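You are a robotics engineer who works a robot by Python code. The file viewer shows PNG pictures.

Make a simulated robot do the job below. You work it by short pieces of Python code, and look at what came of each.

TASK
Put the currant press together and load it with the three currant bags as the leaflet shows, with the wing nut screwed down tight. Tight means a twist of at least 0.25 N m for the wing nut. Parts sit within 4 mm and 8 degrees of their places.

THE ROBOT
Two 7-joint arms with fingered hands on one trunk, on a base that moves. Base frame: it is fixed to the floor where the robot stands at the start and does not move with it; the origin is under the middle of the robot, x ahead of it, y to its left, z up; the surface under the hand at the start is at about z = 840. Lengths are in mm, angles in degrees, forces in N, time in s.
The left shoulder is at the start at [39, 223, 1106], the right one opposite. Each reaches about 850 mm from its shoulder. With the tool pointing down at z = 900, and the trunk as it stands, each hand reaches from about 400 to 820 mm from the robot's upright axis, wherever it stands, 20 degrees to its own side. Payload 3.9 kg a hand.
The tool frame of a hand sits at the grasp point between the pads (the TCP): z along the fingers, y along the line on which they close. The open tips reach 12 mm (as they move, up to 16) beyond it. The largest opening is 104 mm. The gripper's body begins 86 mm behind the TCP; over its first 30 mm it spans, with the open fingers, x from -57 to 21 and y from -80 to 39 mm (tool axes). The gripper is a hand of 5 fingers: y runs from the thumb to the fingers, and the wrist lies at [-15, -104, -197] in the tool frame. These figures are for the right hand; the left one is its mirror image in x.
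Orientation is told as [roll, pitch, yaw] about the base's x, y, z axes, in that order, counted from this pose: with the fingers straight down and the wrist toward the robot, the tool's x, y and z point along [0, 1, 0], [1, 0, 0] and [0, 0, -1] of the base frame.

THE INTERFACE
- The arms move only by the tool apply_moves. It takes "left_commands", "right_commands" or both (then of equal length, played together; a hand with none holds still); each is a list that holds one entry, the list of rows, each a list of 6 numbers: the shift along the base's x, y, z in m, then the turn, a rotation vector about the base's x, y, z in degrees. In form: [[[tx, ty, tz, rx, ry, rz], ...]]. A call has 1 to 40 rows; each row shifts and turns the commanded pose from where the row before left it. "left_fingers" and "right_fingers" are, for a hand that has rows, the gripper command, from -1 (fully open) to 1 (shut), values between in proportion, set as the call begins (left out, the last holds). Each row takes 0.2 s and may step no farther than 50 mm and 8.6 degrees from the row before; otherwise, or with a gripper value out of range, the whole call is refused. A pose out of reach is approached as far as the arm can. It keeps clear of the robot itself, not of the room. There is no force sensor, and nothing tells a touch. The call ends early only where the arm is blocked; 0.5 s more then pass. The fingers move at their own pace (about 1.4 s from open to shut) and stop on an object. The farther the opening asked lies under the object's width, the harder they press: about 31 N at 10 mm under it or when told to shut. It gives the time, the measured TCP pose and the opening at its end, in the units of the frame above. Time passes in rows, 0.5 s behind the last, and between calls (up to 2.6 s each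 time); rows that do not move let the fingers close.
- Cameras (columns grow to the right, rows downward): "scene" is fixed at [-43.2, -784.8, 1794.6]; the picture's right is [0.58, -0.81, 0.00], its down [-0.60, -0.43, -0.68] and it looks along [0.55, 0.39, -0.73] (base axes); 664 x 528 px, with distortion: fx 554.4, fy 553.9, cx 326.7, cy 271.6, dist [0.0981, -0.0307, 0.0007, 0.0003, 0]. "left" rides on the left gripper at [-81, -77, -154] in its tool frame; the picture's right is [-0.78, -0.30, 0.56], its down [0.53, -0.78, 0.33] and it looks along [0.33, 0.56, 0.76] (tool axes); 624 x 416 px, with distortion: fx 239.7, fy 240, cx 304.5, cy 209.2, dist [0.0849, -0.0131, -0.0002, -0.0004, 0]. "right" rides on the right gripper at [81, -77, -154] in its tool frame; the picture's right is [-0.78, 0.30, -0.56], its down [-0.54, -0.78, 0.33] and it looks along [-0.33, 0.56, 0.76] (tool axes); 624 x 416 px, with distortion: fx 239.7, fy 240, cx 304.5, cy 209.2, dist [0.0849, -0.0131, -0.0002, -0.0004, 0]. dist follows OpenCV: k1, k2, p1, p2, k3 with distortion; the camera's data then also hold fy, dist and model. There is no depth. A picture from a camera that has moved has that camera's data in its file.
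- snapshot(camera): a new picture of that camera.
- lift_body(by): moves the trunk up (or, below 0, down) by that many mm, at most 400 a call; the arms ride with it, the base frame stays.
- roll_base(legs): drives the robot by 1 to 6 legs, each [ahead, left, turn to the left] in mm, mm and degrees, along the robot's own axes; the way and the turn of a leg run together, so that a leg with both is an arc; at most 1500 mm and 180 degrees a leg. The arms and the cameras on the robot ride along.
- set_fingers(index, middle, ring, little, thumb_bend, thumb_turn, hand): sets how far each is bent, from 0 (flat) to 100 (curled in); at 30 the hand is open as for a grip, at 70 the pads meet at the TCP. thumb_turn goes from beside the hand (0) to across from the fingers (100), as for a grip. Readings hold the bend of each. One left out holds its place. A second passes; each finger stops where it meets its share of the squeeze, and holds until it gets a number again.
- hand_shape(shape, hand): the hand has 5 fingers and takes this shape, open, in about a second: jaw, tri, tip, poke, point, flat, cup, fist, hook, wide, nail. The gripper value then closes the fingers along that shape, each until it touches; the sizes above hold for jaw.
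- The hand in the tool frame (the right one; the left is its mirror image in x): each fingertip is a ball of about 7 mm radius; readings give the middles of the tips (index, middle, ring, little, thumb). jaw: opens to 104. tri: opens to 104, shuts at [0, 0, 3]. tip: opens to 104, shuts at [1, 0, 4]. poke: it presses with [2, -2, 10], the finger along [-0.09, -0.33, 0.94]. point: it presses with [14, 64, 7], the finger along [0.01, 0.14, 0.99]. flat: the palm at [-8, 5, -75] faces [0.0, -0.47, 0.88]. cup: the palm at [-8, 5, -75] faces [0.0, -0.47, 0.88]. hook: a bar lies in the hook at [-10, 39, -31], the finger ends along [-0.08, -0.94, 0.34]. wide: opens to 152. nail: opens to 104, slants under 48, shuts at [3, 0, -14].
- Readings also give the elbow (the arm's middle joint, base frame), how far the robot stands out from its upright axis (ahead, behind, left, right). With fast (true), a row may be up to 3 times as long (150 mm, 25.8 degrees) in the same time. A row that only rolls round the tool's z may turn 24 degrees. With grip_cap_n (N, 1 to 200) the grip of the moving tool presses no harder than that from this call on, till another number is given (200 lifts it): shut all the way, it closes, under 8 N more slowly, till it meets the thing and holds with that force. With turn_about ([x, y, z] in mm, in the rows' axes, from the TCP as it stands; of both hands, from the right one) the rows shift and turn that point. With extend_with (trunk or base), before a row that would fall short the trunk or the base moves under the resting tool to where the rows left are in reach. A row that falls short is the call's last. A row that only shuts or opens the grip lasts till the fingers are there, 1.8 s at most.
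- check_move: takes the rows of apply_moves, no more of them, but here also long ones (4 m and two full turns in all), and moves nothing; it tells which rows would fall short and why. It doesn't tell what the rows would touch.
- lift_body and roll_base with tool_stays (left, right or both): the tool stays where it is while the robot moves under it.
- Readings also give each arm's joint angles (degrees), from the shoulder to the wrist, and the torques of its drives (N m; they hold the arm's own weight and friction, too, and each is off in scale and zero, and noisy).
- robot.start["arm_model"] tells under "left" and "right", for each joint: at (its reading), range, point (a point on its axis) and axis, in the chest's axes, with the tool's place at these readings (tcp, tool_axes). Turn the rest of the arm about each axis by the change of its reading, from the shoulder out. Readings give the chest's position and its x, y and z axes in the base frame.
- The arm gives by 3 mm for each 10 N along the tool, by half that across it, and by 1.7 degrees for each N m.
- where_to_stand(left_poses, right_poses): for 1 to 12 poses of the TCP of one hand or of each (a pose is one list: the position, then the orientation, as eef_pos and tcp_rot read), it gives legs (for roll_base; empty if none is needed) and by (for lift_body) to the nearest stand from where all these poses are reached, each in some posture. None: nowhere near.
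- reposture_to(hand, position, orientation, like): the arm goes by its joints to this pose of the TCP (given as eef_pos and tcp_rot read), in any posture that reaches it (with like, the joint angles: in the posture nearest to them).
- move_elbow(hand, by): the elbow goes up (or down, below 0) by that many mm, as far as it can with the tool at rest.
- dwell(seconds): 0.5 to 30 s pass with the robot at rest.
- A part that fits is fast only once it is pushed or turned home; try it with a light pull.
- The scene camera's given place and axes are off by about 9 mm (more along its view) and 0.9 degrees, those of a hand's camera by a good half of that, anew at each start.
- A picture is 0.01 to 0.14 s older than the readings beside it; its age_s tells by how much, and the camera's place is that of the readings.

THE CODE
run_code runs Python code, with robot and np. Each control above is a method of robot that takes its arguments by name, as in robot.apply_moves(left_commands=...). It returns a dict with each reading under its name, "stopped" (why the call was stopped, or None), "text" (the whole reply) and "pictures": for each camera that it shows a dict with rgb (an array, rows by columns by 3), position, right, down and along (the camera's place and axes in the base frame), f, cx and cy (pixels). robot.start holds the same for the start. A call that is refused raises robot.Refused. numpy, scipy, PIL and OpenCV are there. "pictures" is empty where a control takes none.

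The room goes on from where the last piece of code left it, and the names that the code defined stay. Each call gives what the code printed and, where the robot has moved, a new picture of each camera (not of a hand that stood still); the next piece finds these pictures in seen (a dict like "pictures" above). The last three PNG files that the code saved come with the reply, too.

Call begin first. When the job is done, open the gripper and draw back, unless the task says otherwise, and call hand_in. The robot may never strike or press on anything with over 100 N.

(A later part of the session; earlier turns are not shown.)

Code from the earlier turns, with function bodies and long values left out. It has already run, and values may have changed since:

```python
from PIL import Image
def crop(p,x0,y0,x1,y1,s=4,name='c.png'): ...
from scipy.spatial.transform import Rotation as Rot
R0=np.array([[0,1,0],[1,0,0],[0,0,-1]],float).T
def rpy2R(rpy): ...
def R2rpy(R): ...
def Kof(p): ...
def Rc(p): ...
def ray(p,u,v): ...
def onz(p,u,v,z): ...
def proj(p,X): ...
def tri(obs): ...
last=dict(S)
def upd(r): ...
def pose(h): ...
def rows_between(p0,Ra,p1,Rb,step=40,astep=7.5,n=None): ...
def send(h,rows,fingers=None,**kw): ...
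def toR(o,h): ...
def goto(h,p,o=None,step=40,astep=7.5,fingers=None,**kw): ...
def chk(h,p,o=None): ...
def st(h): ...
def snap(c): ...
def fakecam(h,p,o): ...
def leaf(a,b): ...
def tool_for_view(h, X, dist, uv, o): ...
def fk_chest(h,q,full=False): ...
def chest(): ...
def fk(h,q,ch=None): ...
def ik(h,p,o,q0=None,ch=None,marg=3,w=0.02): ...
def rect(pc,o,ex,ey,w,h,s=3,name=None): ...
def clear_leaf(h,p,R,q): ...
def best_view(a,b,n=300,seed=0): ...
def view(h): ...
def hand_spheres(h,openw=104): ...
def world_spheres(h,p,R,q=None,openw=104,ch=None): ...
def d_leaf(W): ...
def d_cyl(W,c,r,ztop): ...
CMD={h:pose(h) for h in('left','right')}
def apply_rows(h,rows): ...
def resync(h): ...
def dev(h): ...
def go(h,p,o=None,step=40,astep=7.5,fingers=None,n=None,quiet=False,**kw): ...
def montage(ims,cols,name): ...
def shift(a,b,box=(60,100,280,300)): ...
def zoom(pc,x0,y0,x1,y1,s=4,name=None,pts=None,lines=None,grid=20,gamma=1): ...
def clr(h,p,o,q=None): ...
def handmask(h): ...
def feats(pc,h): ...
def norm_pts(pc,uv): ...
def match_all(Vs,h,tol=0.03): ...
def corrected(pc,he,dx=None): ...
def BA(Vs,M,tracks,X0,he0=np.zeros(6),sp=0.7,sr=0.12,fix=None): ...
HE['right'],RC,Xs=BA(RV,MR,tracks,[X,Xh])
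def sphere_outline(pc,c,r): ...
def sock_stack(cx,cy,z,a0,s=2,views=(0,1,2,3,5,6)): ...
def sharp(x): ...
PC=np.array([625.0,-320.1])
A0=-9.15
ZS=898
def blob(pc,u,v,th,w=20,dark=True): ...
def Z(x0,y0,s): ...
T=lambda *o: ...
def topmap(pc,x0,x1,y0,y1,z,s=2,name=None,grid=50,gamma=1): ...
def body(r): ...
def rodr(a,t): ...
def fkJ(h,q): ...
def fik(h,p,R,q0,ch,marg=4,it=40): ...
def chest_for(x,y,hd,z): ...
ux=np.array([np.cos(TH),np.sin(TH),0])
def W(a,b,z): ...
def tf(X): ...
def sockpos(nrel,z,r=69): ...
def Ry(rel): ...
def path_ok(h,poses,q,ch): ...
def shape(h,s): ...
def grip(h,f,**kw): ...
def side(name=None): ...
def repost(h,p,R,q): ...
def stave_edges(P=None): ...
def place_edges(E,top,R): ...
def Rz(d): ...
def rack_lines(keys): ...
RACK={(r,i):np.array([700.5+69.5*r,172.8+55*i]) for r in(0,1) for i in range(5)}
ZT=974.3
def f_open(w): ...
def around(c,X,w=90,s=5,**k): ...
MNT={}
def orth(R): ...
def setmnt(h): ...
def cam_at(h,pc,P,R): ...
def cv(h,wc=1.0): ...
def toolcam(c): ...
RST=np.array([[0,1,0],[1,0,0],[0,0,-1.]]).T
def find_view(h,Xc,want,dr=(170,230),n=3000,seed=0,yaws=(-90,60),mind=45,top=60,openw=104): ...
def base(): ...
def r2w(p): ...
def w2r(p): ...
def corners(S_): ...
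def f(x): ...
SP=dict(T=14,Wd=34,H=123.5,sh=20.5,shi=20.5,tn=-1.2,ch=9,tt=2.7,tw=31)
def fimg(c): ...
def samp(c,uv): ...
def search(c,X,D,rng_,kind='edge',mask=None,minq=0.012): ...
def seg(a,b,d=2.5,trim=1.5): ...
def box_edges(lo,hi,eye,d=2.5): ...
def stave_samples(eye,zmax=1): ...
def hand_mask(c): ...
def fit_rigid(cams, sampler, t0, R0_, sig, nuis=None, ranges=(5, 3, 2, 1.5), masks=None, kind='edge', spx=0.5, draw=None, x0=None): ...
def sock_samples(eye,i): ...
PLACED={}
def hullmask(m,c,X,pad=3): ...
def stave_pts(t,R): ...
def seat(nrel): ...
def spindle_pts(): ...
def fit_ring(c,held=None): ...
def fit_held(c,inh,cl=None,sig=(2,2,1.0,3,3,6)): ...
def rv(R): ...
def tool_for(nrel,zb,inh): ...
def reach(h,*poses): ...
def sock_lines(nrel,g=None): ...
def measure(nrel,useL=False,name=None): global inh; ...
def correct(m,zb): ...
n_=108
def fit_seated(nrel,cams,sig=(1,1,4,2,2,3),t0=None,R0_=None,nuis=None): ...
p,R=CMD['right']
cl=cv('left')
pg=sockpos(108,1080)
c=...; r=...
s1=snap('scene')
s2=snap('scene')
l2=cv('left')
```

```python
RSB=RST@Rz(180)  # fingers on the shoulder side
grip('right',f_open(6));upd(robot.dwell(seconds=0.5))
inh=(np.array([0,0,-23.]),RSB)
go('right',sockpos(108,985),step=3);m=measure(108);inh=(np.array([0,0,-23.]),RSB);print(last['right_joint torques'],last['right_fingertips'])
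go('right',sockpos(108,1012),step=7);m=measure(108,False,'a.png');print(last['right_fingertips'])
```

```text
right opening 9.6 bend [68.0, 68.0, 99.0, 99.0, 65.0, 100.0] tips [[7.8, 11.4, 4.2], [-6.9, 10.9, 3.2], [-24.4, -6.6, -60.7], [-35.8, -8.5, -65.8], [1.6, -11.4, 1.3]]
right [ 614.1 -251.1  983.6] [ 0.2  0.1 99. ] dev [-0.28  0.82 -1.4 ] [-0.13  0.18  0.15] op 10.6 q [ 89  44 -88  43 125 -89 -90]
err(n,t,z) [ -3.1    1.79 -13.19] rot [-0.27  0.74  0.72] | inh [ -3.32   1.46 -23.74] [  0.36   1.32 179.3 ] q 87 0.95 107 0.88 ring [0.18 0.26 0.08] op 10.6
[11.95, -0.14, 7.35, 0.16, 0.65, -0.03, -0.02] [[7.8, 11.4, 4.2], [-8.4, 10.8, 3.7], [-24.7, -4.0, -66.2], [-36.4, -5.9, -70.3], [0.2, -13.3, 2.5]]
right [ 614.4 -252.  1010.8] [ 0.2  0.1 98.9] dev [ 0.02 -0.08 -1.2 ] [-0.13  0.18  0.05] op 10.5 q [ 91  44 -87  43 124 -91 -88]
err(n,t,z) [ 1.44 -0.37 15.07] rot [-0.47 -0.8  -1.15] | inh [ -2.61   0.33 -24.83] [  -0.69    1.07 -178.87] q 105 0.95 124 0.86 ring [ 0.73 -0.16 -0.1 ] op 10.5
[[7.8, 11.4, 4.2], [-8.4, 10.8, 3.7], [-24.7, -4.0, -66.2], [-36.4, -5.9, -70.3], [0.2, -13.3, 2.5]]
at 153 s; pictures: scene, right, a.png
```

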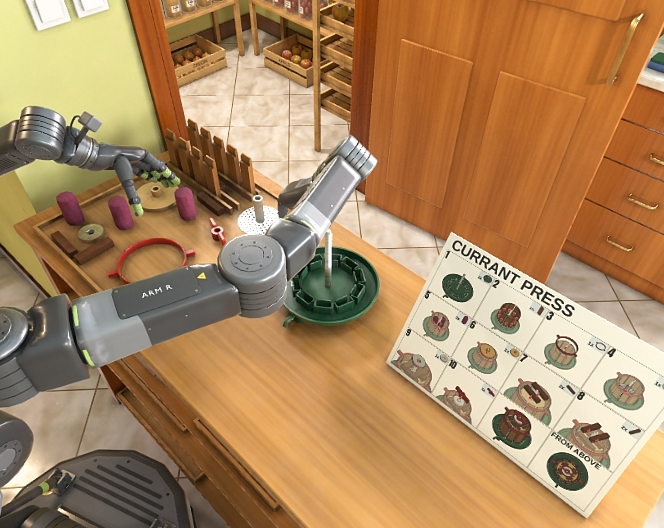

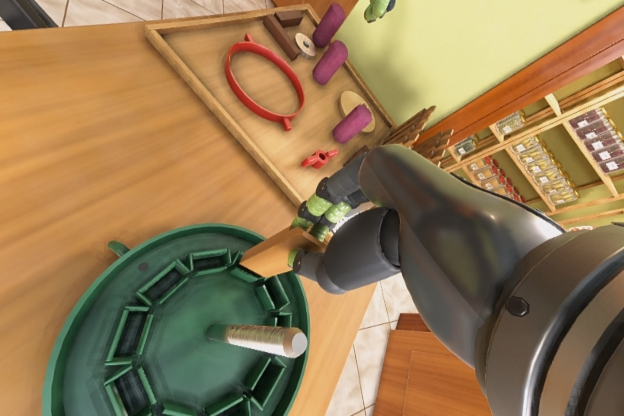

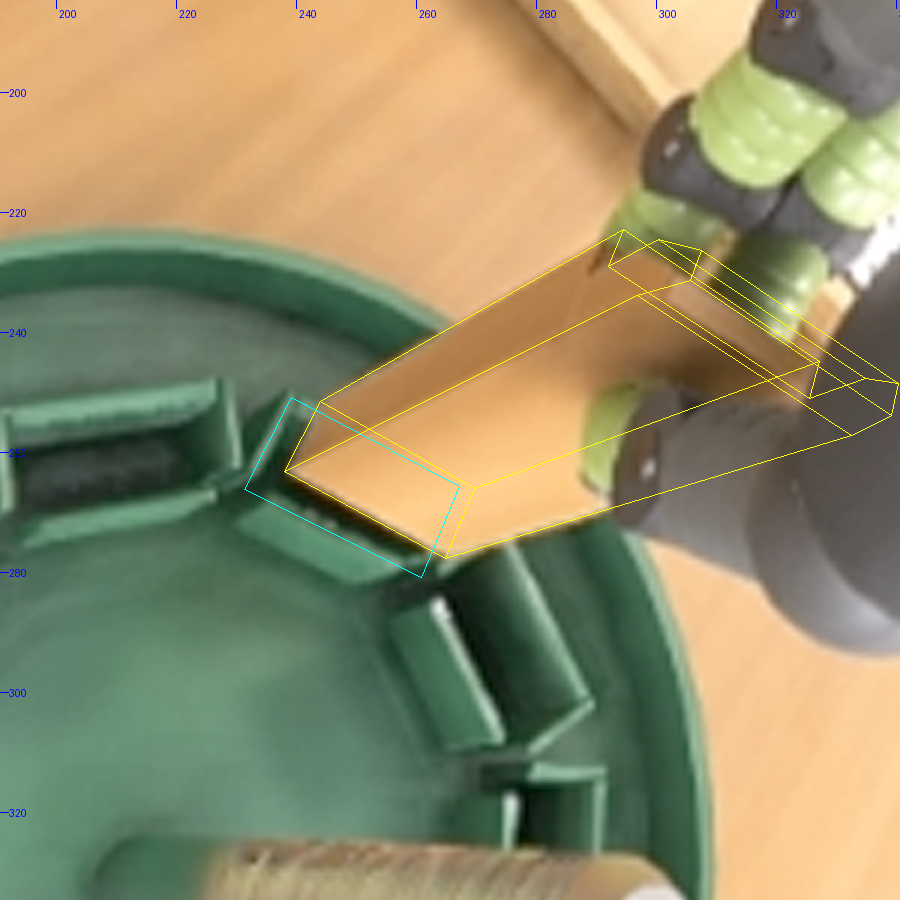

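```python
def fit_held(c,inh,cl=None,sig=(2,2,1.0,3,3,6),zmin=None):
    P,R=c['tcp'];t0=P+R@inh[0];R0_=R@inh[1];g=np.array([0,0,-24.]);tg=t0+R0_@g
    def sm(eye,i):
        X,D=stave_samples(eye+g,1 if i==0 else -45)
        if zmin is not None: k=X[:,2]+t0[2]>zmin;X,D=X[k],D[k]
        return X-g,D
    cams=[c]+([cl] if cl else []);ms=[hand_mask(x) for x in cams]
    for x,m_ in zip(cams,ms):
        dd=np.linalg.norm((t0-x['position'])[:2])
        for o in PLACED:
            if np.linalg.norm((seat(o)[0]-x['position'])[:2])<dd: hullmask(m_,x,stave_pts(*seat(o)),1)
        if np.linalg.norm(PC-x['position'][:2])<dd: hullmask(m_,x,spindle_pts(),1)
    r=fit_rigid(cams,sm,tg,R0_,sig,nuis=[0,2][:len(cams)],masks=ms,ranges=(5,4,3,2,1.5))
    r['top']=r['t']-r['R']@g;r['inh']=(R.T@(r['top']-P),R.T@r['R']);return r
def measure(nrel,useL=False,name=None):
    global inh
    c=cv('right');cl=cv('left') if useL else None
    zb=c['tcp'][0][2]-inh0[0][2]-SP['H'];r=fit_held(c,inh0,cl,zmin=ZS+14 if zb<ZS else None);g=fit_ring(c,(r['top'],r['R']))
    Rg=g['R']@Rz(nrel+180);sc_=g['t']+g['R']@Rz(nrel)@[69,0,0];bot=r['top']+r['R']@[0,0,-SP['H']]
    e_=Rg.T@(bot-sc_);er=rv(Rg.T@r['R']);inh=r['inh']
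    print('  err',e_,'rot',er,'| inh',inh[0],rv(inh[1]@inh0[1].T),'q',r['n'],round(r['inl'],2),g['n'],round(g['inl'],2),'ring',g['x'][:3],'op',last['right_opening'])
    if name: around(c,bot+[0,0,30],w=75,s=6,name=name,gamma=.75,lines=place_edges(stave_edges(),r['top'],r['R'])+sock_lines(nrel,g))
    return dict(e=e_,er=er,Rg=Rg,bot=bot,c=c,r=r,g=g,cl=cl)
def path(h,poses,step=40,astep=7.5,quiet=False,**kw):
    p0,Ra=CMD[h];rows=[]
    for p,R in poses: rows+=rows_between(p0,Ra,p,R,step,astep);p0,Ra=np.array(p,float),R
    r=send(h,rows,**kw);apply_rows(h,rows);dp,dr=dev(h)
    if not quiet or np.linalg.norm(dp)>5: print(h,np.array(last[h+'_eef_pos']),np.array(last[h+'_tcp_rot']),'dev',dp,dr,'op',last[h+'_opening'],'q',np.round(last[h+'_joint angles']).astype(int))
    if r.get('stopped') or np.linalg.norm(dp)>8: raise RuntimeError('move fell short')
    return r
inh0=(np.array([0,0,-23.]),RSB)
def arc(a,b,zb): return [tool_for(x,zb,inh0) for x in np.linspace(a,b,int(np.ceil(abs(b-a)/7.2))+1)[1:]]
ps=arc(108,-72,914)
if reach('right',*ps,tool_for(-72,878,inh0)):
    path('right',ps);n_=-72;m=measure(n_,True,'a.png')
```

```text
right [ 636.1 -388.7 1013.9] [  0.1  -0.1 -81. ] dev [ 0.48 -0.42 -0.6 ] [-0.08 -0.11  0.15] op 10.5 q [ 108   47 -117   67   71  -93  109]
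  err [ 0.93 -0.31 16.9 ] rot [-0.51 -0.78  0.61] | inh [ -2.11   0.86 -24.65] [ 0.98  0.45 -0.5 ] q 159 0.93 125 0.96 ring [-0.57 -0.34  0.61] op 10.5
at 159 s; pictures: scene, right, a.png
```

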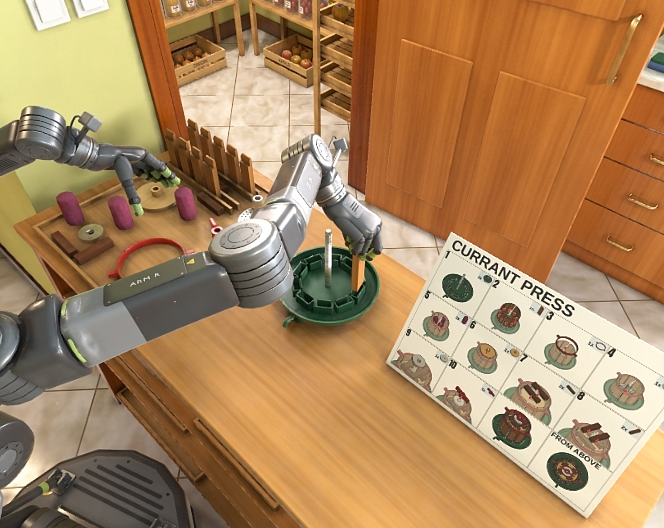

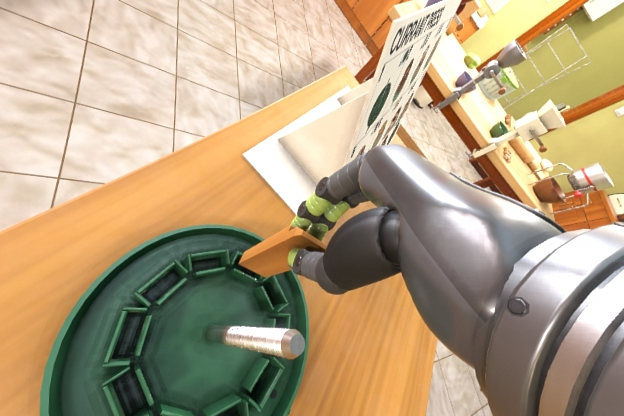

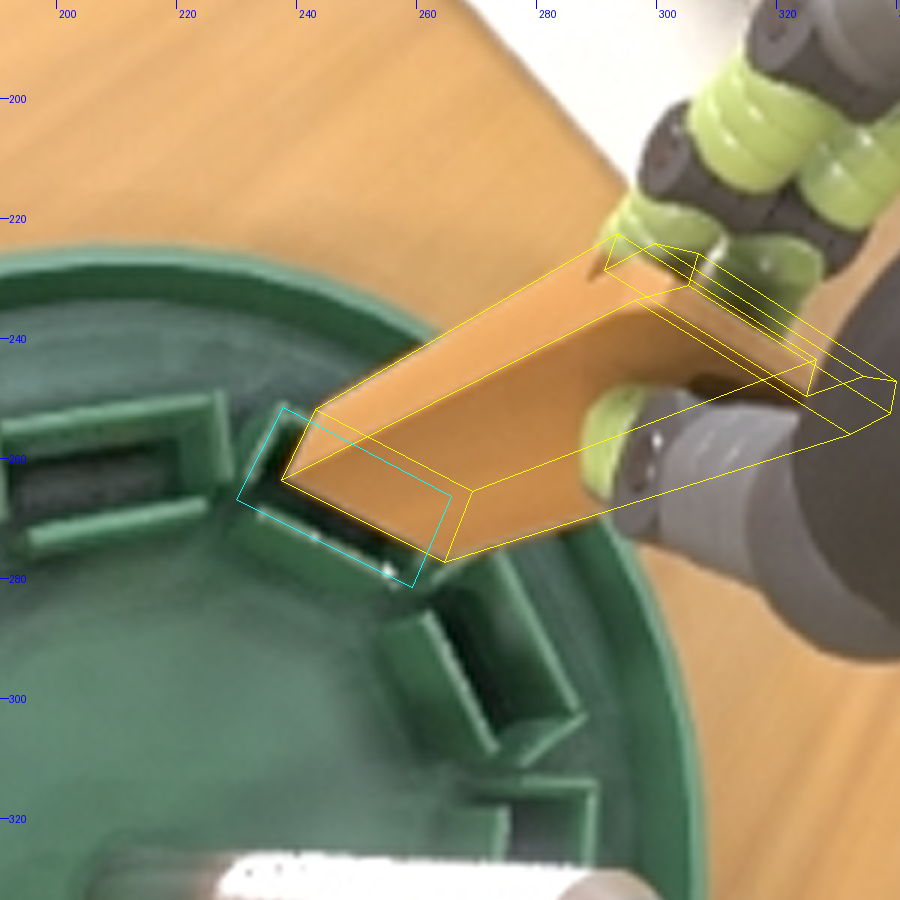

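```python
def insert(nrel,tag='a.png',up=1075):
    m=measure(nrel)
    for it in range(4):
        go('right',*correct(m,902.5),quiet=True,step=15);m=measure(nrel)
        if np.abs(m['e'][:2]).max()<0.7 and abs(m['er'][2])<1.5 and np.abs(m['er'][:2]).max()<1.5 and m['r']['inl']>0.75 and m['g']['inl']>0.7: break
    else: raise RuntimeError('not aligned')
    p,R=correct(m,902.5);i0=m['r']['inh'];go('right',p-[0,0,11],R,n=3,quiet=True);m2=measure(nrel);i1=m2['r']['inh']
    sl=i1[0]-i0[0];print('  slip',sl,rv(i1[1]@i0[1].T),'dev',dev('right')[0])
    if np.abs(sl).max()>3 or np.abs(rv(i1[1]@i0[1].T)[:2]).max()>2.5:
        around(m2['c'],m2['bot']+[0,0,30],w=75,s=6,name=tag,gamma=.75,lines=sock_lines(nrel,m2['g']));raise RuntimeError('slipped')
    go('right',p-[0,0,902.5-879],R,step=4,quiet=True)
    send('right',[[0]*6],f_open(29));p,R=CMD['right'];go('right',[p[0],p[1],up],step=25,quiet=True)
    c=cv('right');r=fit_seated(nrel,[c]);return c,r
c,r=insert(-72);PLACED[-72]=1
cl=cv('left');r=fit_seated(-72,[c,cl])
montage([around(x,r['top']+[0,0,-50],w=70,s=6,gamma=.75,lines=place_edges(stave_edges(),r['top'],r['R'])) for x in(c,cl)],2,'a.png')
```

```text
err [ 0.94 -0.4  16.91] rot [-0.61 -0.77  0.58] | inh [ -2.25   0.82 -24.69] [ 0.97  0.55 -0.47] q 103 0.97 125 0.98 ring [-0.57 -0.33  0.63] op 10.5
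  err [0.62 0.55 5.12] rot [ 0.02  0.02 -0.12] | inh [ -2.27   0.78 -24.79] [ 0.94  0.57 -0.42] q 105 0.95 113 0.94 ring [-0.56  0.05  0.42] op 10.5
  err [ 4.11 -2.7  -6.87] rot [-1.82 -2.68  0.4 ] | inh [ -2.9    1.75 -23.49] [ 3.62  2.45 -0.95] q 64 0.97 100 0.93 ring [-0.75 -0.27 -0.71] op 10.5
  slip [-0.63  0.97  1.3 ] [ 2.68  1.87 -0.52] dev [-0.81  0.66 -0.35]
Traceback (most recent call last):
  File "code55", line 15, in <module>
    c,r=insert(-72);PLACED[-72]=1
        ~~~~~~^^^^^
  File "code55", line 11, in insert
    around(m2['c'],m2['bot']+[0,0,30],w=75,s=6,name=tag,gamma=.75,lines=sock_lines(nrel,m2['g']));raise RuntimeError('slipped')
                                                                                                  ^^^^^^^^^^^^^^^^^^^^^^^^^^^^^
RuntimeError: slipped
at 160 s; pictures: scene, right, a.png
```

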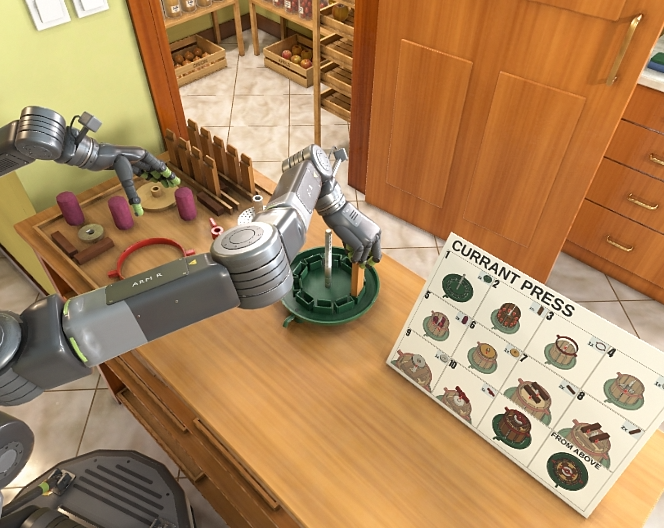

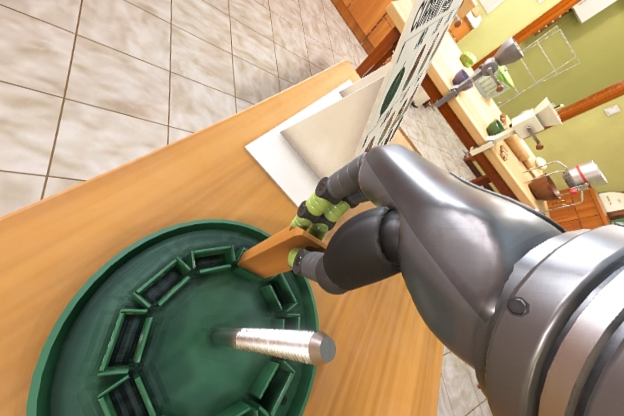

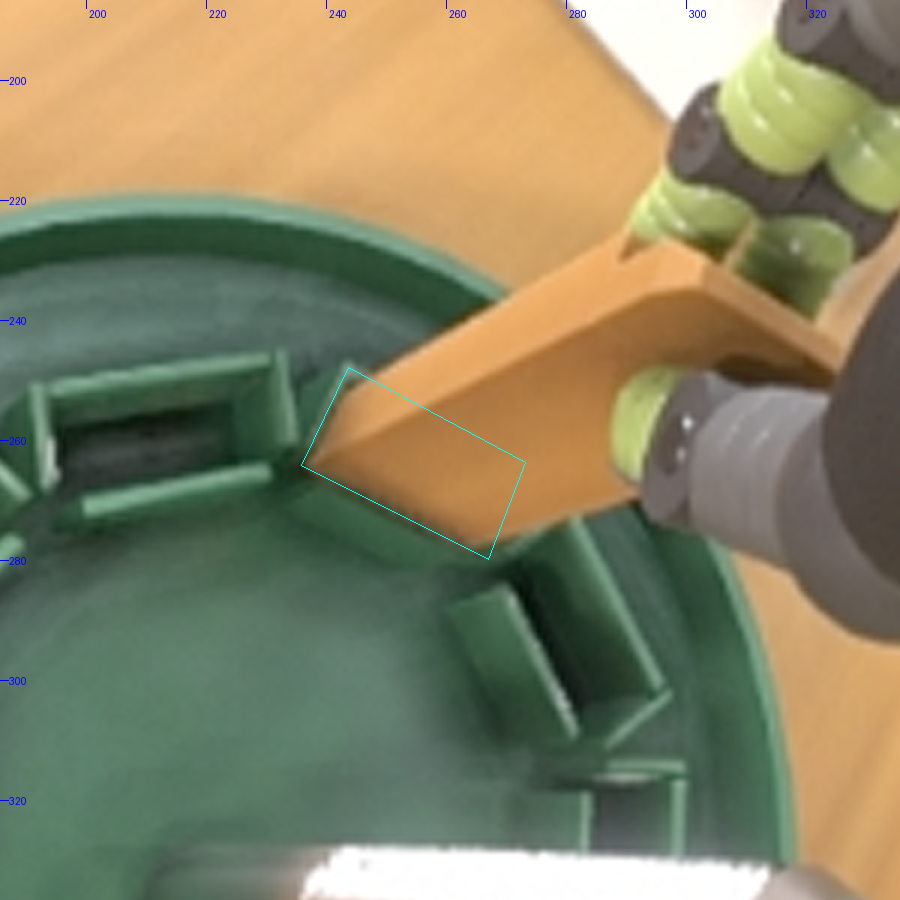

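```python
def edge_shift(c0,c1,i0):
    X,D=stave_samples(i0[1].T@(MNT['right'][0]-i0[0]));k=X[:,2]>-SP['H']+35;X,D=X[k],D[k];Xw,Dw=i0[0]+X@i0[1].T,D@i0[1].T
    a,n,ok=search(toolcam(c0),Xw,Dw,1.5,mask=hand_mask(c0));b,_,ok2=search(toolcam(c1),Xw,Dw,5,mask=hand_mask(c1));d=np.abs(((a-b)*n).sum(1));ok&=ok2
    hor=np.abs(D[:,2])<.5;return float(np.median(d[ok&hor])) if (ok&hor).any() else -1,float(np.median(d[ok&~hor]))
def finish(nrel,up=1075):
    send('right',[[0]*6],f_open(29));p,R=CMD['right'];go('right',[p[0],p[1],up],step=25,quiet=True)
    c=cv('right');r=fit_seated(nrel,[c]);return c,r
def insert(nrel,tag='a.png',up=1075):
    m=measure(nrel)
    for it in range(4):
        go('right',*correct(m,902.5),quiet=True,step=15);m=measure(nrel)
        if np.abs(m['e'][:2]).max()<0.7 and abs(m['er'][2])<1.5 and np.abs(m['er'][:2]).max()<1.5 and m['r']['inl']>0.75 and m['g']['inl']>0.7: break
    else: raise RuntimeError('not aligned')
    p,R=correct(m,902.5);i0=m['r']['inh'];go('right',p-[0,0,11],R,n=3,quiet=True);c1=cv('right');s1=edge_shift(m['c'],c1,i0);print('  shift px',np.round(s1,2),'dev',dev('right')[0])
    if max(s1)>1.5 or dev('right')[0][2]>3.5:
        around(c1,m['bot']+[0,0,30],w=75,s=6,name=tag,gamma=.75,lines=sock_lines(nrel));raise RuntimeError('slipped')
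    go('right',p-[0,0,902.5-879],R,step=4,quiet=True);print('  shift px',np.round(edge_shift(m['c'],cv('right'),i0),2),'dev',dev('right')[0])
    return finish(nrel,up)
c1=cv('right');print(edge_shift(m['c'],c1,m['r']['inh']))
p,R=CMD['right'];go('right',p-[0,0,12.5],step=4);print(edge_shift(m['c'],cv('right'),m['r']['inh']))
c,r=finish(-72);PLACED[-72]=1
cl=cv('left');r=fit_seated(-72,[c,cl])
montage([around(x,r['top']+[0,0,-50],w=70,s=6,gamma=.75,lines=place_edges(stave_edges(),r['top'],r['R'])) for x in(c,cl)],2,'a.png')
```

```text
(0.599389223445465, 0.13635259960486823)
right [ 635.8 -388.2  976.9] [ -0.6  -0.9 -81.6] dev [-1.01  0.16 -1.05] [-0.15 -0.01  0.01] op 10.6 q [ 104   47 -117   66   70  -91  111]
(1.0152999578750967, 0.16297964622893357)
seated -72 top dev [ 1.93 -0.65  3.48] rot [0.29 0.5  0.31] 74 0.96 sd z 2.3
seated -72 top dev [1.21 0.13 1.18] rot [ 0.12  0.25 -0.16] 121 0.98 sd z 0.7
at 165 s; pictures: scene, right, a.png
```

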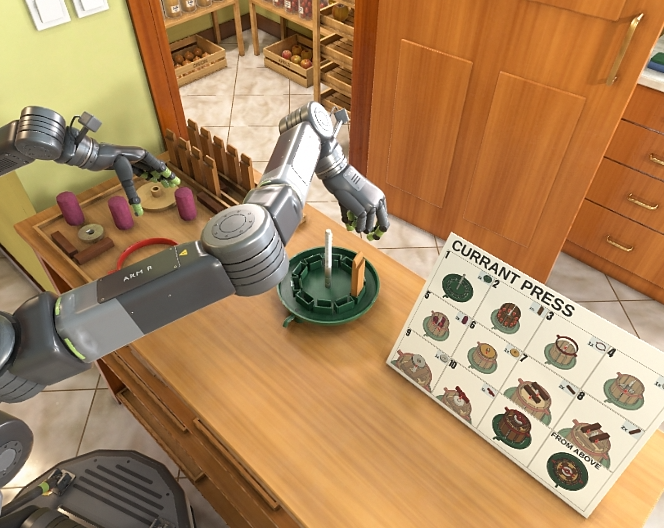

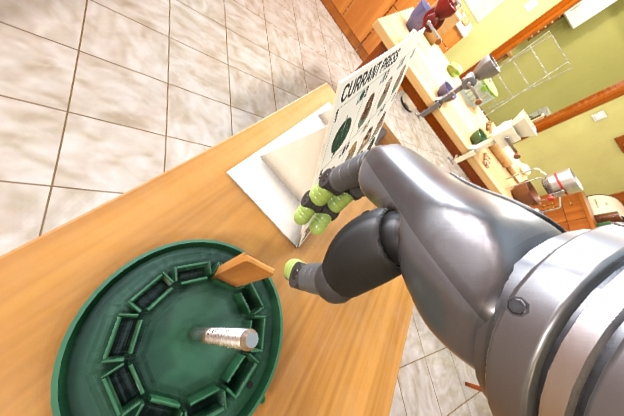

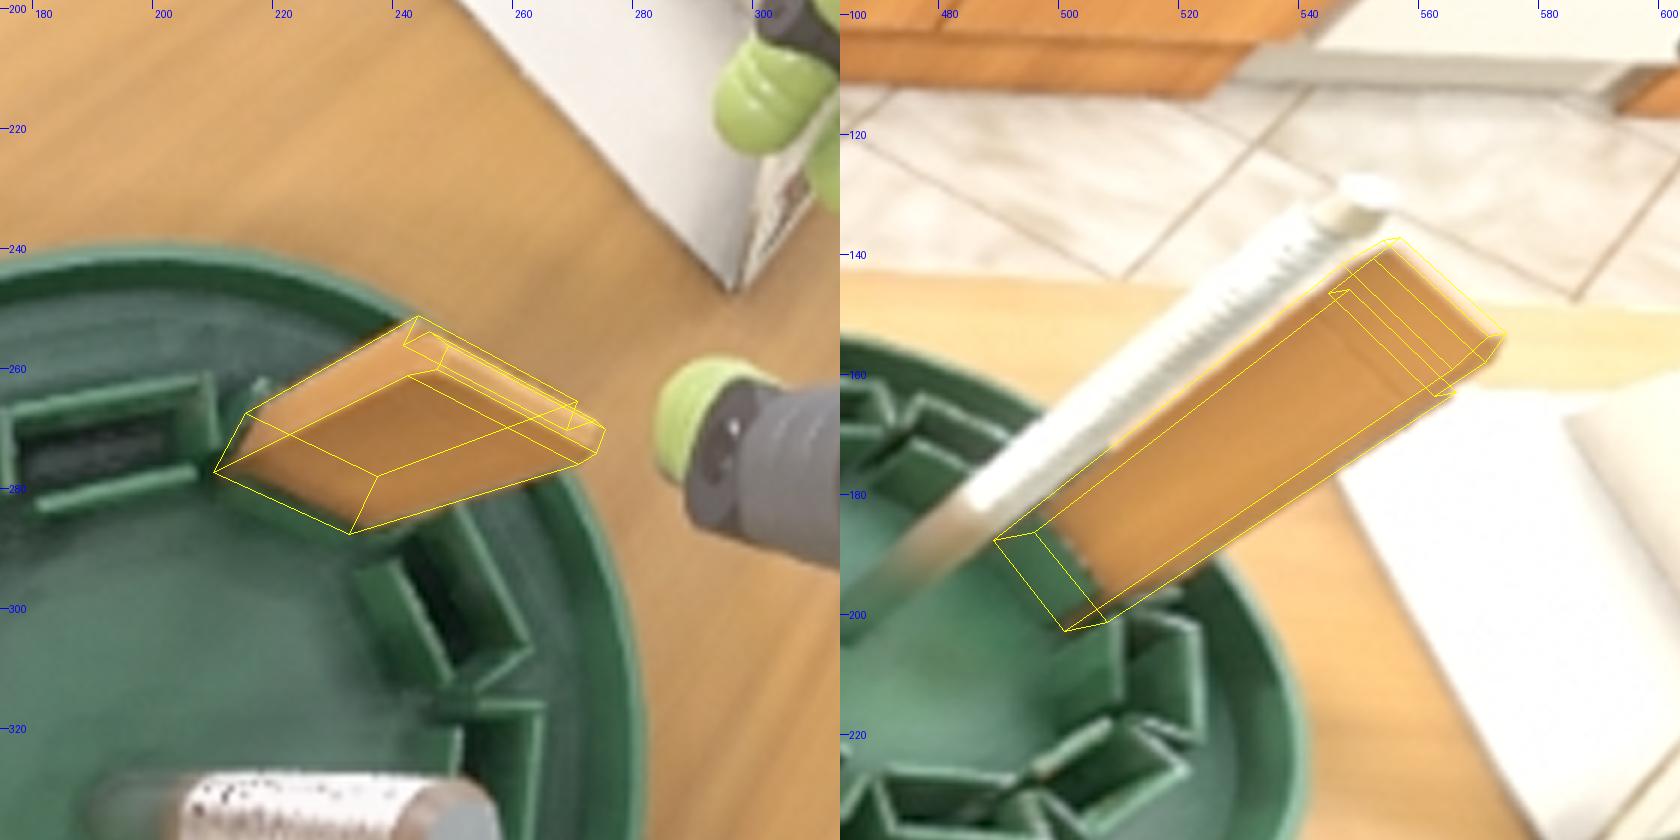

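```python
def turn_to(hd):
    x,y,h=last['robot x, y, heading'];off={k:dev(k) for k in CMD}
    r=upd(robot.roll_base(legs=[[0,0,float(hd-h)]]))
    for k in CMD:
        P,R=pose(k);R2=Rot.from_euler('z',last['robot x, y, heading'][2]-h,degrees=True).as_matrix()@CMD[k][1];CMD[k]=(P,orth(R+R2))
    print('base',last['robot x, y, heading'],'toward table',round(np.array(last['robot x, y, heading'][:2])@ux[:2],1),'chest z',last['chest position'][2])
    if r.get('stopped'): raise RuntimeError('base stopped')
def transit(z=1130): return r2w([508,-319,z]),Rz(last['robot x, y, heading'][2]-25)@R0
def fit_rack(k,c):
    t=W(*RACK[k],ZT);R=Rz(A0);g=np.array([0,0,-24.])
    def sm(eye,i):
        X,D=stave_samples(eye+g);kk=X[:,2]>-SP['H']+45;return X[kk]-g,D[kk]
    r=fit_rigid([c],sm,t+R@g,R,(2,2,0.3,1,1,1.5),masks=[hand_mask(c)],ranges=(4,3,2,1.5));print('  rack',k,tf(r['x'][:3]),r['x'][3:6],r['n'],round(r['inl'],2));return r
def pick(k,zl=1110):
    global inh0,inh
    ph=W(*RACK[k],1015)
    if not reach('right',(ph+[0,0,30],Ry(0)),(ph-[0,0,65],Ry(0)),(ph+[0,0,zl-1015],Ry(0))): raise RuntimeError('reach')
    path('right',[(ph+[0,0,30],Ry(0)),(ph,Ry(0))],fingers=f_open(34),quiet=True)
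    c=cv('right');r=fit_rack(k,c);d=r['x'][:3]*[1,1,0]
    if r['inl']<0.7 or np.abs(d).max()>4:
        around(c,W(*RACK[k],940),name='a.png',lines=rack_lines([k]));raise RuntimeError('rack fit')
    d=d+(CMD['right'][0]-c['tcp'][0])
    path('right',[(ph+d,Ry(0)),(ph+d-[0,0,64],Ry(0))],step=16,quiet=True)
    send('right',[[0]*6],f_open(6));send('right',[[0]*6]*2)
    inh0=(np.array([0,0,-23.3]),RST);p=CMD['right'][0]
    path('right',[(p+[0,0,30],Ry(0))],step=10,quiet=True);c=cv('right');r=fit_held(c,inh0);inh=r['inh']
    print('  held',inh[0],rv(inh[1]@RST.T),r['n'],round(r['inl'],2),'op',last['right_opening'])
    if r['inl']<0.6 or not 7<last['right_opening']<15: raise RuntimeError('grip')
    path('right',[([p[0],p[1],zl],Ry(0)),transit()],step=35,quiet=True)
path('right',[(np.r_[CMD['right'][0][:2],1090],Ry(-40)),transit()])
turn_to(45.6);pick((0,1));turn_to(10.6)
```

```text
right [ 554.3 -218.9 1130.4] [  0.1  -0.1 -14.1] dev [-1.51  0.31  0.4 ] [ 0.07 -0.12  0.3 ] op 29.7 q [ 124   58 -108  106   74  -83   72]
base [0.9, -1.3, 45.3] toward table 1.1 chest z 1196.7
  rack (0, 1) [-0.83 -1.1  -0.02] [-0.49 -0.64  0.5 ] 87 0.9
  held [  0.64   1.51 -23.28] [2.5  0.12 0.96] 123 0.89 op 11.2
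base [2.5, -2.3, 10.4] toward table 2.8 chest z 1197.6
at 180 s; pictures: scene, right
```

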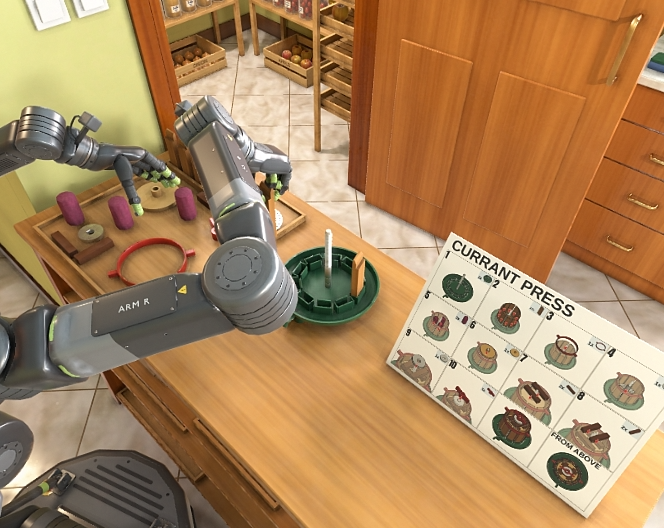

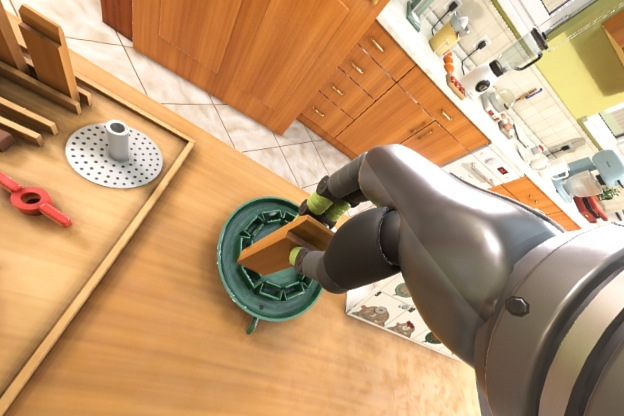

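```python
def to_socket(nrel,zh=975):
    global inh
    r=fit_held(cv('right'),inh0,cv('left'));inh=r['inh'];print('  in transit',inh[0],rv(inh[1]@inh0[1].T),r['n'],round(r['inl'],2))
    a=tool_for(nrel,zh,inh);b=tool_for(nrel,912,inh)
    if not reach('right',a,b,tool_for(nrel,878,inh)): raise RuntimeError('reach')
    path('right',[a],step=30,quiet=True);path('right',[b],step=20,quiet=True)
def regrasp(nrel):
    global inh0
    pg=sockpos(108,1078);path('right',[(pg,Ry(0)),(pg,Ry(108)),(sockpos(108,1020),Ry(108))],quiet=True)
    c=cv('right');r=fit_seated(108,[c],sig=(1,1,.5,2,2,3));d=(r['top']+r['R']@[0,0,-25]-sockpos(108,0))*[1,1,0]+(CMD['right'][0]-c['tcp'][0])
    if r['inl']<0.7 or np.abs(d).max()>4: raise RuntimeError('handover fit')
    path('right',[(sockpos(108,1020)+d,Ry(108)),(sockpos(108,979.5)+d,Ry(108))],step=12,quiet=True)
    send('right',[[0]*6],f_open(6));send('right',[[0]*6]*2);inh0=(np.array([0,0,-23.5]),RSB)
    path('right',[(sockpos(108,1015)+d,Ry(108))],step=7,quiet=True);m=measure(108)
    if m['r']['inl']<0.6 or not 7<last['right_opening']<15: raise RuntimeError('grip')
    ps=[tool_for(x,914,inh) for x in np.linspace(108,nrel,int(np.ceil(abs(nrel-108)/7.2))+1)[1:]]
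    if not reach('right',*ps,tool_for(nrel,878,inh)): raise RuntimeError('reach')
    path('right',ps,quiet=True)
def show(nrel,c):
    cl=cv('left');r=fit_seated(nrel,[c,cl])
    montage([around(x,r['top']+[0,0,-50],w=70,s=4,gamma=.75,lines=place_edges(stave_edges(),r['top'],r['R'])) for x in(c,cl)],2,'a.png')
ZF=879.3
to_socket(108);insert(108);regrasp(-36);c,r=insert(-36);PLACED[-36]=1;show(-36,c)
```

```text
in transit [ -0.13   1.04 -23.38] [ 0.51  0.69 -1.08] 218 0.94
  err [-0.19 -2.07 16.3 ] rot [-1.82  0.1  -0.95] | inh [  1.41  -0.25 -24.63] [ 0.73 -1.27 -0.17] q 127 0.96 99 0.99 ring [ 0.11  1.42 -0.79] op 10.4
  err [-0.65 -0.44  3.98] rot [-0.39  0.19 -0.05] | inh [  1.4   -0.26 -24.64] [ 0.62 -1.33  0.  ] q 128 0.95 85 1.0 ring [-0.83 -0.23 -0.14] op 10.4
  shift px [0.08 0.03] dev [ 1.22 -1.04  0.84]
  shift px [0.02 0.04] dev [-0.68 -0.54  1.54]
seated 108 top dev [-1.96 -0.26  1.63] rot [-0.08 -0.4   0.52] 106 0.99 sd z 1.9
seated 108 top dev [-0.38  0.69  0.01] rot [-0.42 -0.17  0.55] 56 0.96 sd z 0.5
  err [ 1.11 -0.72 16.9 ] rot [-1.35  0.1   0.34] | inh [ -4.17   0.62 -25.13] [-0.12  1.32 -0.5 ] q 103 0.96 124 0.91 ring [1.27 1.16 0.36] op 10.1
  err [ 0.28 -0.41 15.35] rot [ 0.36  1.22 -1.83] | inh [ -2.34  -2.44 -24.28] [-1.4   0.7   1.36] q 108 0.82 108 0.97 ring [ 0.38 -0.66  0.  ] op 10.1
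  err [-0.66  0.38  4.99] rot [0.31 0.05 0.78] | inh [ -2.19  -2.08 -23.79] [-1.41  0.62  0.23] q 100 0.94 106 0.85 ring [ 0.24  0.26 -0.36] op 10.1
  shift px [0.02 0.09] dev [-0.38  1.22 -1.06]
  shift px [0.03 0.56] dev [-1.58 -0.08 -0.06]
seated -36 top dev [ 3.23 -2.26  7.15] rot [0.7  1.29 0.26] 75 0.96 sd z 2.6
seated -36 top dev [ 0.8   0.53 -1.38] rot [-0.24  0.26 -1.34] 121 0.74 sd z 0.9
at 212 s; pictures: scene, right, a.png
```

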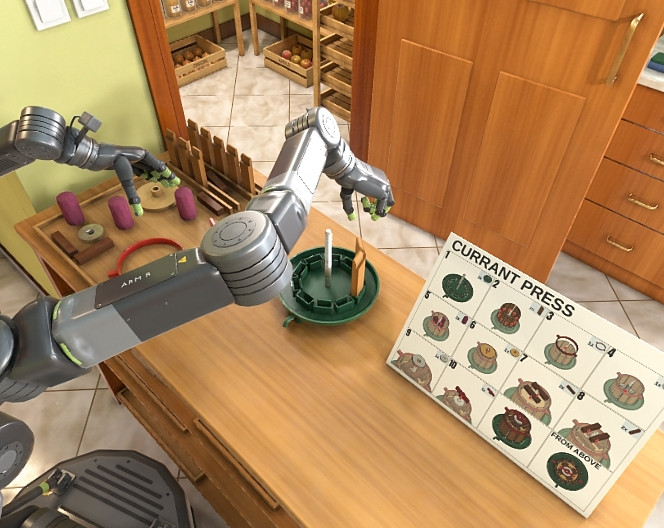

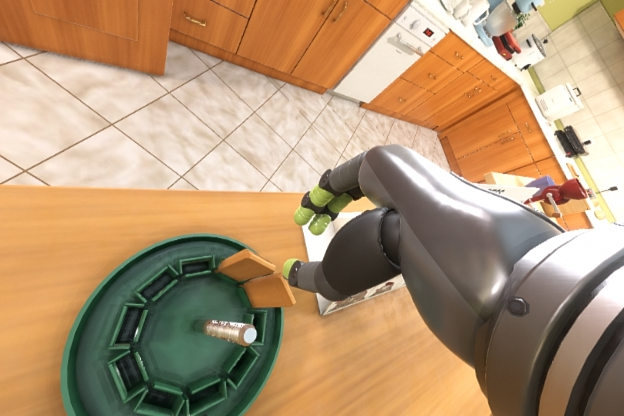

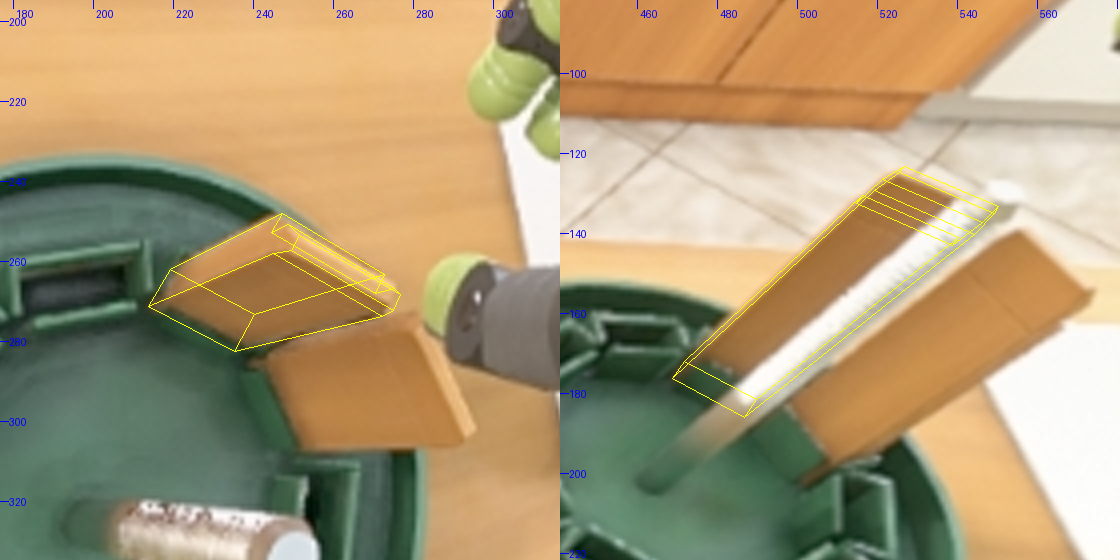

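```python
def back():
    P,R=CMD['right'];y=R2rpy(R)[2]-A0
    path('right',[(np.r_[P[:2],1092],Ry(y/2)),transit()],quiet=True)
back();turn_to(45.6);pick((0,2));turn_to(10.6)
to_socket(108);insert(108);regrasp(0);c,r=insert(0);PLACED[0]=1;show(0,c);st('right')
```

```text
base [0.5, 1.7, 44.8] toward table 0.2 chest z 1193.5
  rack (0, 2) [-0.35 -1.31  0.  ] [-0.29 -0.5   0.25] 82 0.87
  held [ -0.02   1.72 -22.2 ] [ 4.21  0.93 -0.86] 118 0.92 op 10.1
base [1.1, -3.2, 10.8] toward table 1.6 chest z 1195.9
  in transit [  0.51   0.62 -22.76] [ 1.23 -1.03 -2.16] 216 0.93
  err [-1.92  5.2  16.24] rot [ 2.16  1.06 -0.09] | inh [  0.31   0.66 -24.06] [ 2.56  1.12 -1.97] q 118 0.97 74 1.0 ring [-0.23  0.72 -0.94] op 10.1
  err [-0.4  -0.21  4.31] rot [-0.04  0.01  0.3 ] | inh [  0.42   0.69 -24.08] [ 2.41  0.93 -2.37] q 119 0.97 71 1.0 ring [-0.22 -0.12 -0.62] op 10.2
  shift px [0.5  0.23] dev [0.85 0.55 0.59]
  shift px [0.89 0.27] dev [0.15 0.55 2.79]
seated 108 top dev [-2.31  0.49  2.6 ] rot [-0.3  -0.47 -0.33] 104 0.96 sd z 1.8
seated 108 top dev [-3.56  2.73  0.08] rot [-1.63 -2.08 -0.38] 53 0.98 sd z 0.5
  err [ 1.95  3.25 15.49] rot [ 2.02 -1.77 -1.74] | inh [  1.68  -0.23 -23.39] [ 1.81 -1.79  1.7 ] q 114 0.99 116 0.86 ring [0.48 0.45 0.54] op 11.4
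  err [-1.6  -3.64 15.29] rot [-1.58  0.96  1.4 ] | inh [  0.74  -0.46 -22.9 ] [ 0.91 -0.18  0.24] q 113 0.87 98 0.97 ring [ 0.39 -0.33 -0.12] op 10.0
  err [-0.74 -1.03  5.39] rot [-0.15  0.06  0.02] | inh [  0.95  -0.5  -22.9 ] [ 0.79 -0.05  0.44] q 112 0.89 99 0.9 ring [-0.62 -1.11 -0.04] op 10.7
  err [ 0.42 -0.65  4.14] rot [-0.03  0.09  1.09] | inh [  1.31  -0.71 -23.06] [ 0.73 -0.15 -0.6 ] q 112 0.88 99 0.9 ring [ 0.41 -0.7   0.15] op 10.8
  shift px [0.02 0.07] dev [-0.27  1.48 -1.23]
  shift px [0.11 0.82] dev [-0.37  1.28  0.07]
seated 0 top dev [-0.16 -0.08 -1.87] rot [-0.14 -0.19  0.48] 73 0.95 sd z 2.6
seated 0 top dev [-0.91  0.02 -3.08] rot [-0.35 -0.35  0.56] 150 0.97 sd z 0.9
right [ 692.  -332.4 1075.3] [ 0.2 -0.7 -9.7] open 30.2 q [ 113.3   54.8 -112.4   69.7   80.3  -59.5   39.5] t 259.3
at 259 s; pictures: scene, right, left, a.png
```

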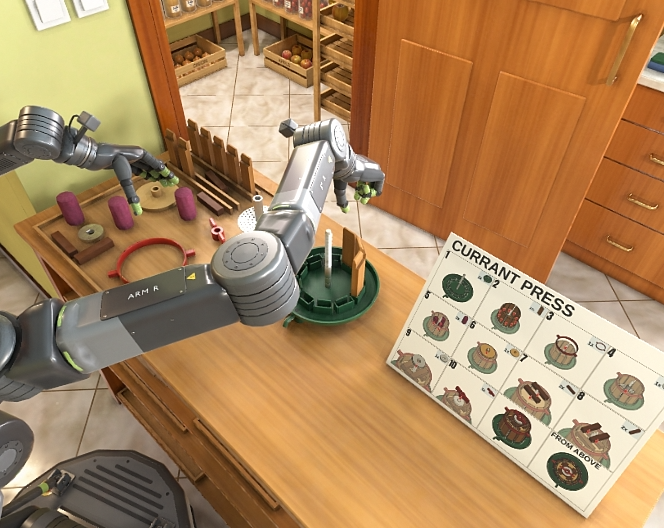

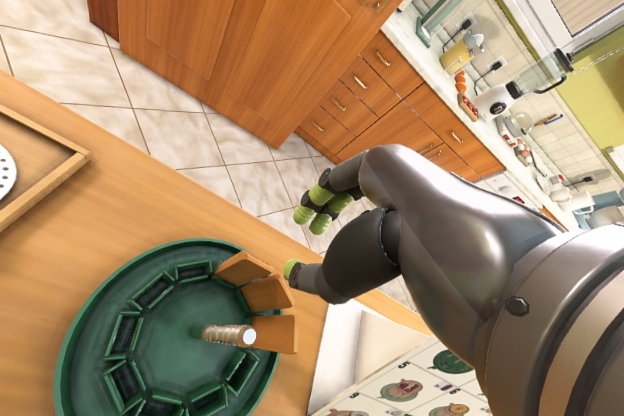

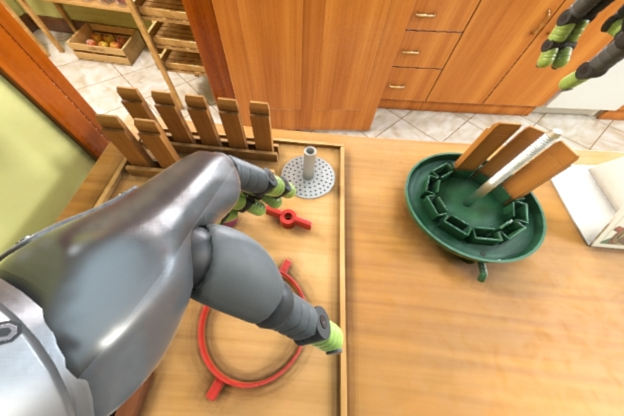

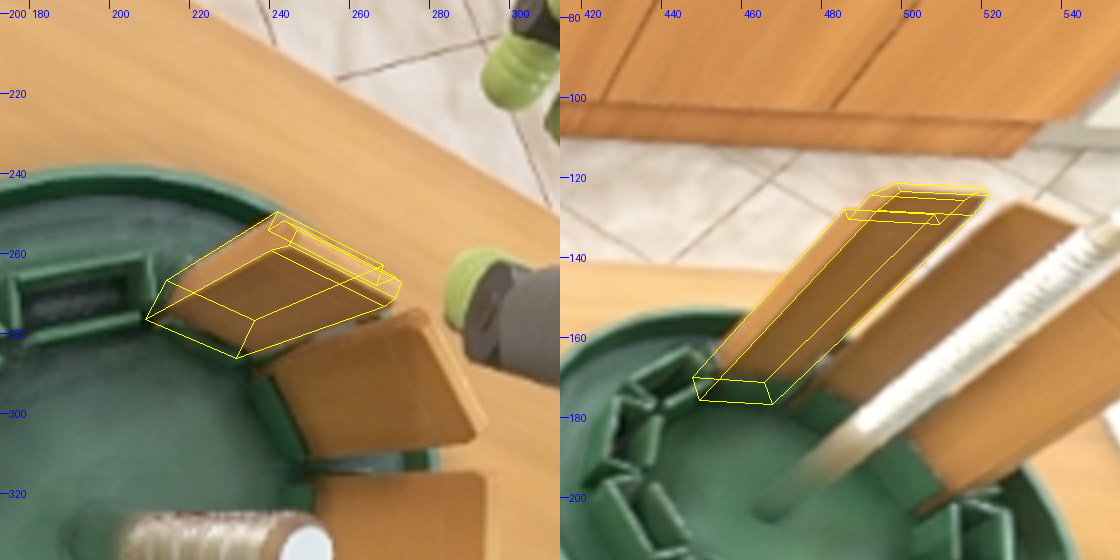

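```python
def regrasp(nrel):
    global inh0
    pg=sockpos(108,1078);path('right',[(pg,Ry(0)),(pg,Ry(108)),(sockpos(108,1020),Ry(108))],quiet=True)
    c=cv('right');r=fit_seated(108,[c],sig=(.7,.7,.5,.7,.7,2));d=(r['top']+r['R']@[0,0,-25]-sockpos(108,0))*[1,1,0]+(CMD['right'][0]-c['tcp'][0])
    if r['inl']<0.7 or np.abs(d).max()>4.5: raise RuntimeError('handover fit')
    path('right',[(sockpos(108,1020)+d,Ry(108)),(sockpos(108,979.5)+d,Ry(108))],step=12,quiet=True)
    send('right',[[0]*6],f_open(6));send('right',[[0]*6]*2);inh0=(np.array([0,0,-23.5]),RSB)
    path('right',[(sockpos(108,1015)+d,Ry(108))],step=7,quiet=True);m=measure(108)
    if m['r']['inl']<0.6 or not 7<last['right_opening']<15: raise RuntimeError('grip')
    ps=[tool_for(x,914,inh) for x in np.linspace(108,nrel+6,int(np.ceil(abs(nrel+6-108)/6))+1)[1:]]
    if not reach('right',*ps,tool_for(nrel,878,inh)): raise RuntimeError('reach')
    path('right',ps,quiet=True)
back();turn_to(45.6);pick((0,3));turn_to(10.6)
to_socket(108);insert(108);regrasp(36);c,r=insert(36);PLACED[36]=1;show(36,c);st('right')
```

```text
base [2.1, 1.6, 46.0] toward table 1.8 chest z 1199.2
  rack (0, 3) [-0.24 -0.56 -0.  ] [-0.53 -0.82 -0.78] 88 0.89
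  held [ -3.11   2.08 -22.58] [ 2.71  2.13 -0.2 ] 109 0.83 op 12.0
base [-3.5, 1.2, 10.3] toward table -3.6 chest z 1195.7
  in transit [ -2.27   0.8  -24.63] [ 0.99  1.   -2.1 ] 213 0.87
  err [ 0.64  0.66 15.26] rot [-0.23 -0.64 -2.06] | inh [ -1.6   -0.4  -25.34] [ 0.36  0.73 -0.02] q 122 0.95 57 0.96 ring [-0.62  0.13 -0.78] op 10.2
  err [-0.5  -0.22  4.76] rot [-0.18 -0.06 -0.1 ] | inh [ -1.53  -0.42 -25.41] [0.33 0.67 0.03] q 123 0.95 53 0.98 ring [-0.32 -0.57 -0.47] op 10.2
  shift px [0.73 0.6 ] dev [-0.81 -0.47 -0.72]
  shift px [0.67 0.33] dev [-0.21  0.63 -0.02]
seated 108 top dev [-1.81  0.92  2.67] rot [-0.25 -0.5  -0.88] 105 0.98 sd z 1.8
seated 108 top dev [-0.1   0.32  0.06] rot [-0.22 -0.07 -0.49] 53 0.98 sd z 0.5
  err [ 2.47  0.02 17.49] rot [-0.47 -1.29 -0.19] | inh [ -3.06   0.12 -24.91] [1.2  0.42 0.36] q 106 0.96 99 0.92 ring [1.74 1.14 0.48] op 10.5
  err [ 1.47 -7.17 13.3 ] rot [0.92 0.61 4.69] | inh [ -1.45  -1.41 -22.64] [ 0.71 -0.58  1.54] q 110 0.95 81 0.96 ring [ 0.93 -0.03  0.1 ] op 10.6
  err [ 0.03 -0.31  2.89] rot [-0.13 -0.04  0.49] | inh [ -1.36  -1.22 -22.43] [ 0.65 -0.76  0.94] q 109 0.9 77 0.92 ring [ 0.42 -0.26 -0.25] op 10.6
  shift px [0.3  0.29] dev [-0.55  0.79 -1.72]
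  shift px [0.3  0.35] dev [ 0.15  0.09 -1.12]
seated 36 top dev [-0.53 -0.58 -0.05] rot [ 0.16 -0.26  1.19] 74 0.93 sd z 2.6
seated 36 top dev [ 0.42 -1.02  1.8 ] rot [0.65 0.72 0.78] 149 0.89 sd z 1.5
right [ 686.5 -285.9 1074.9] [ 0.4 -0.6 28.1] open 30.0 q [ 105.7   53.8 -100.2   62.3  103.8  -58.   -10.9] t 305.1
at 305 s; pictures: scene, right, a.png
```

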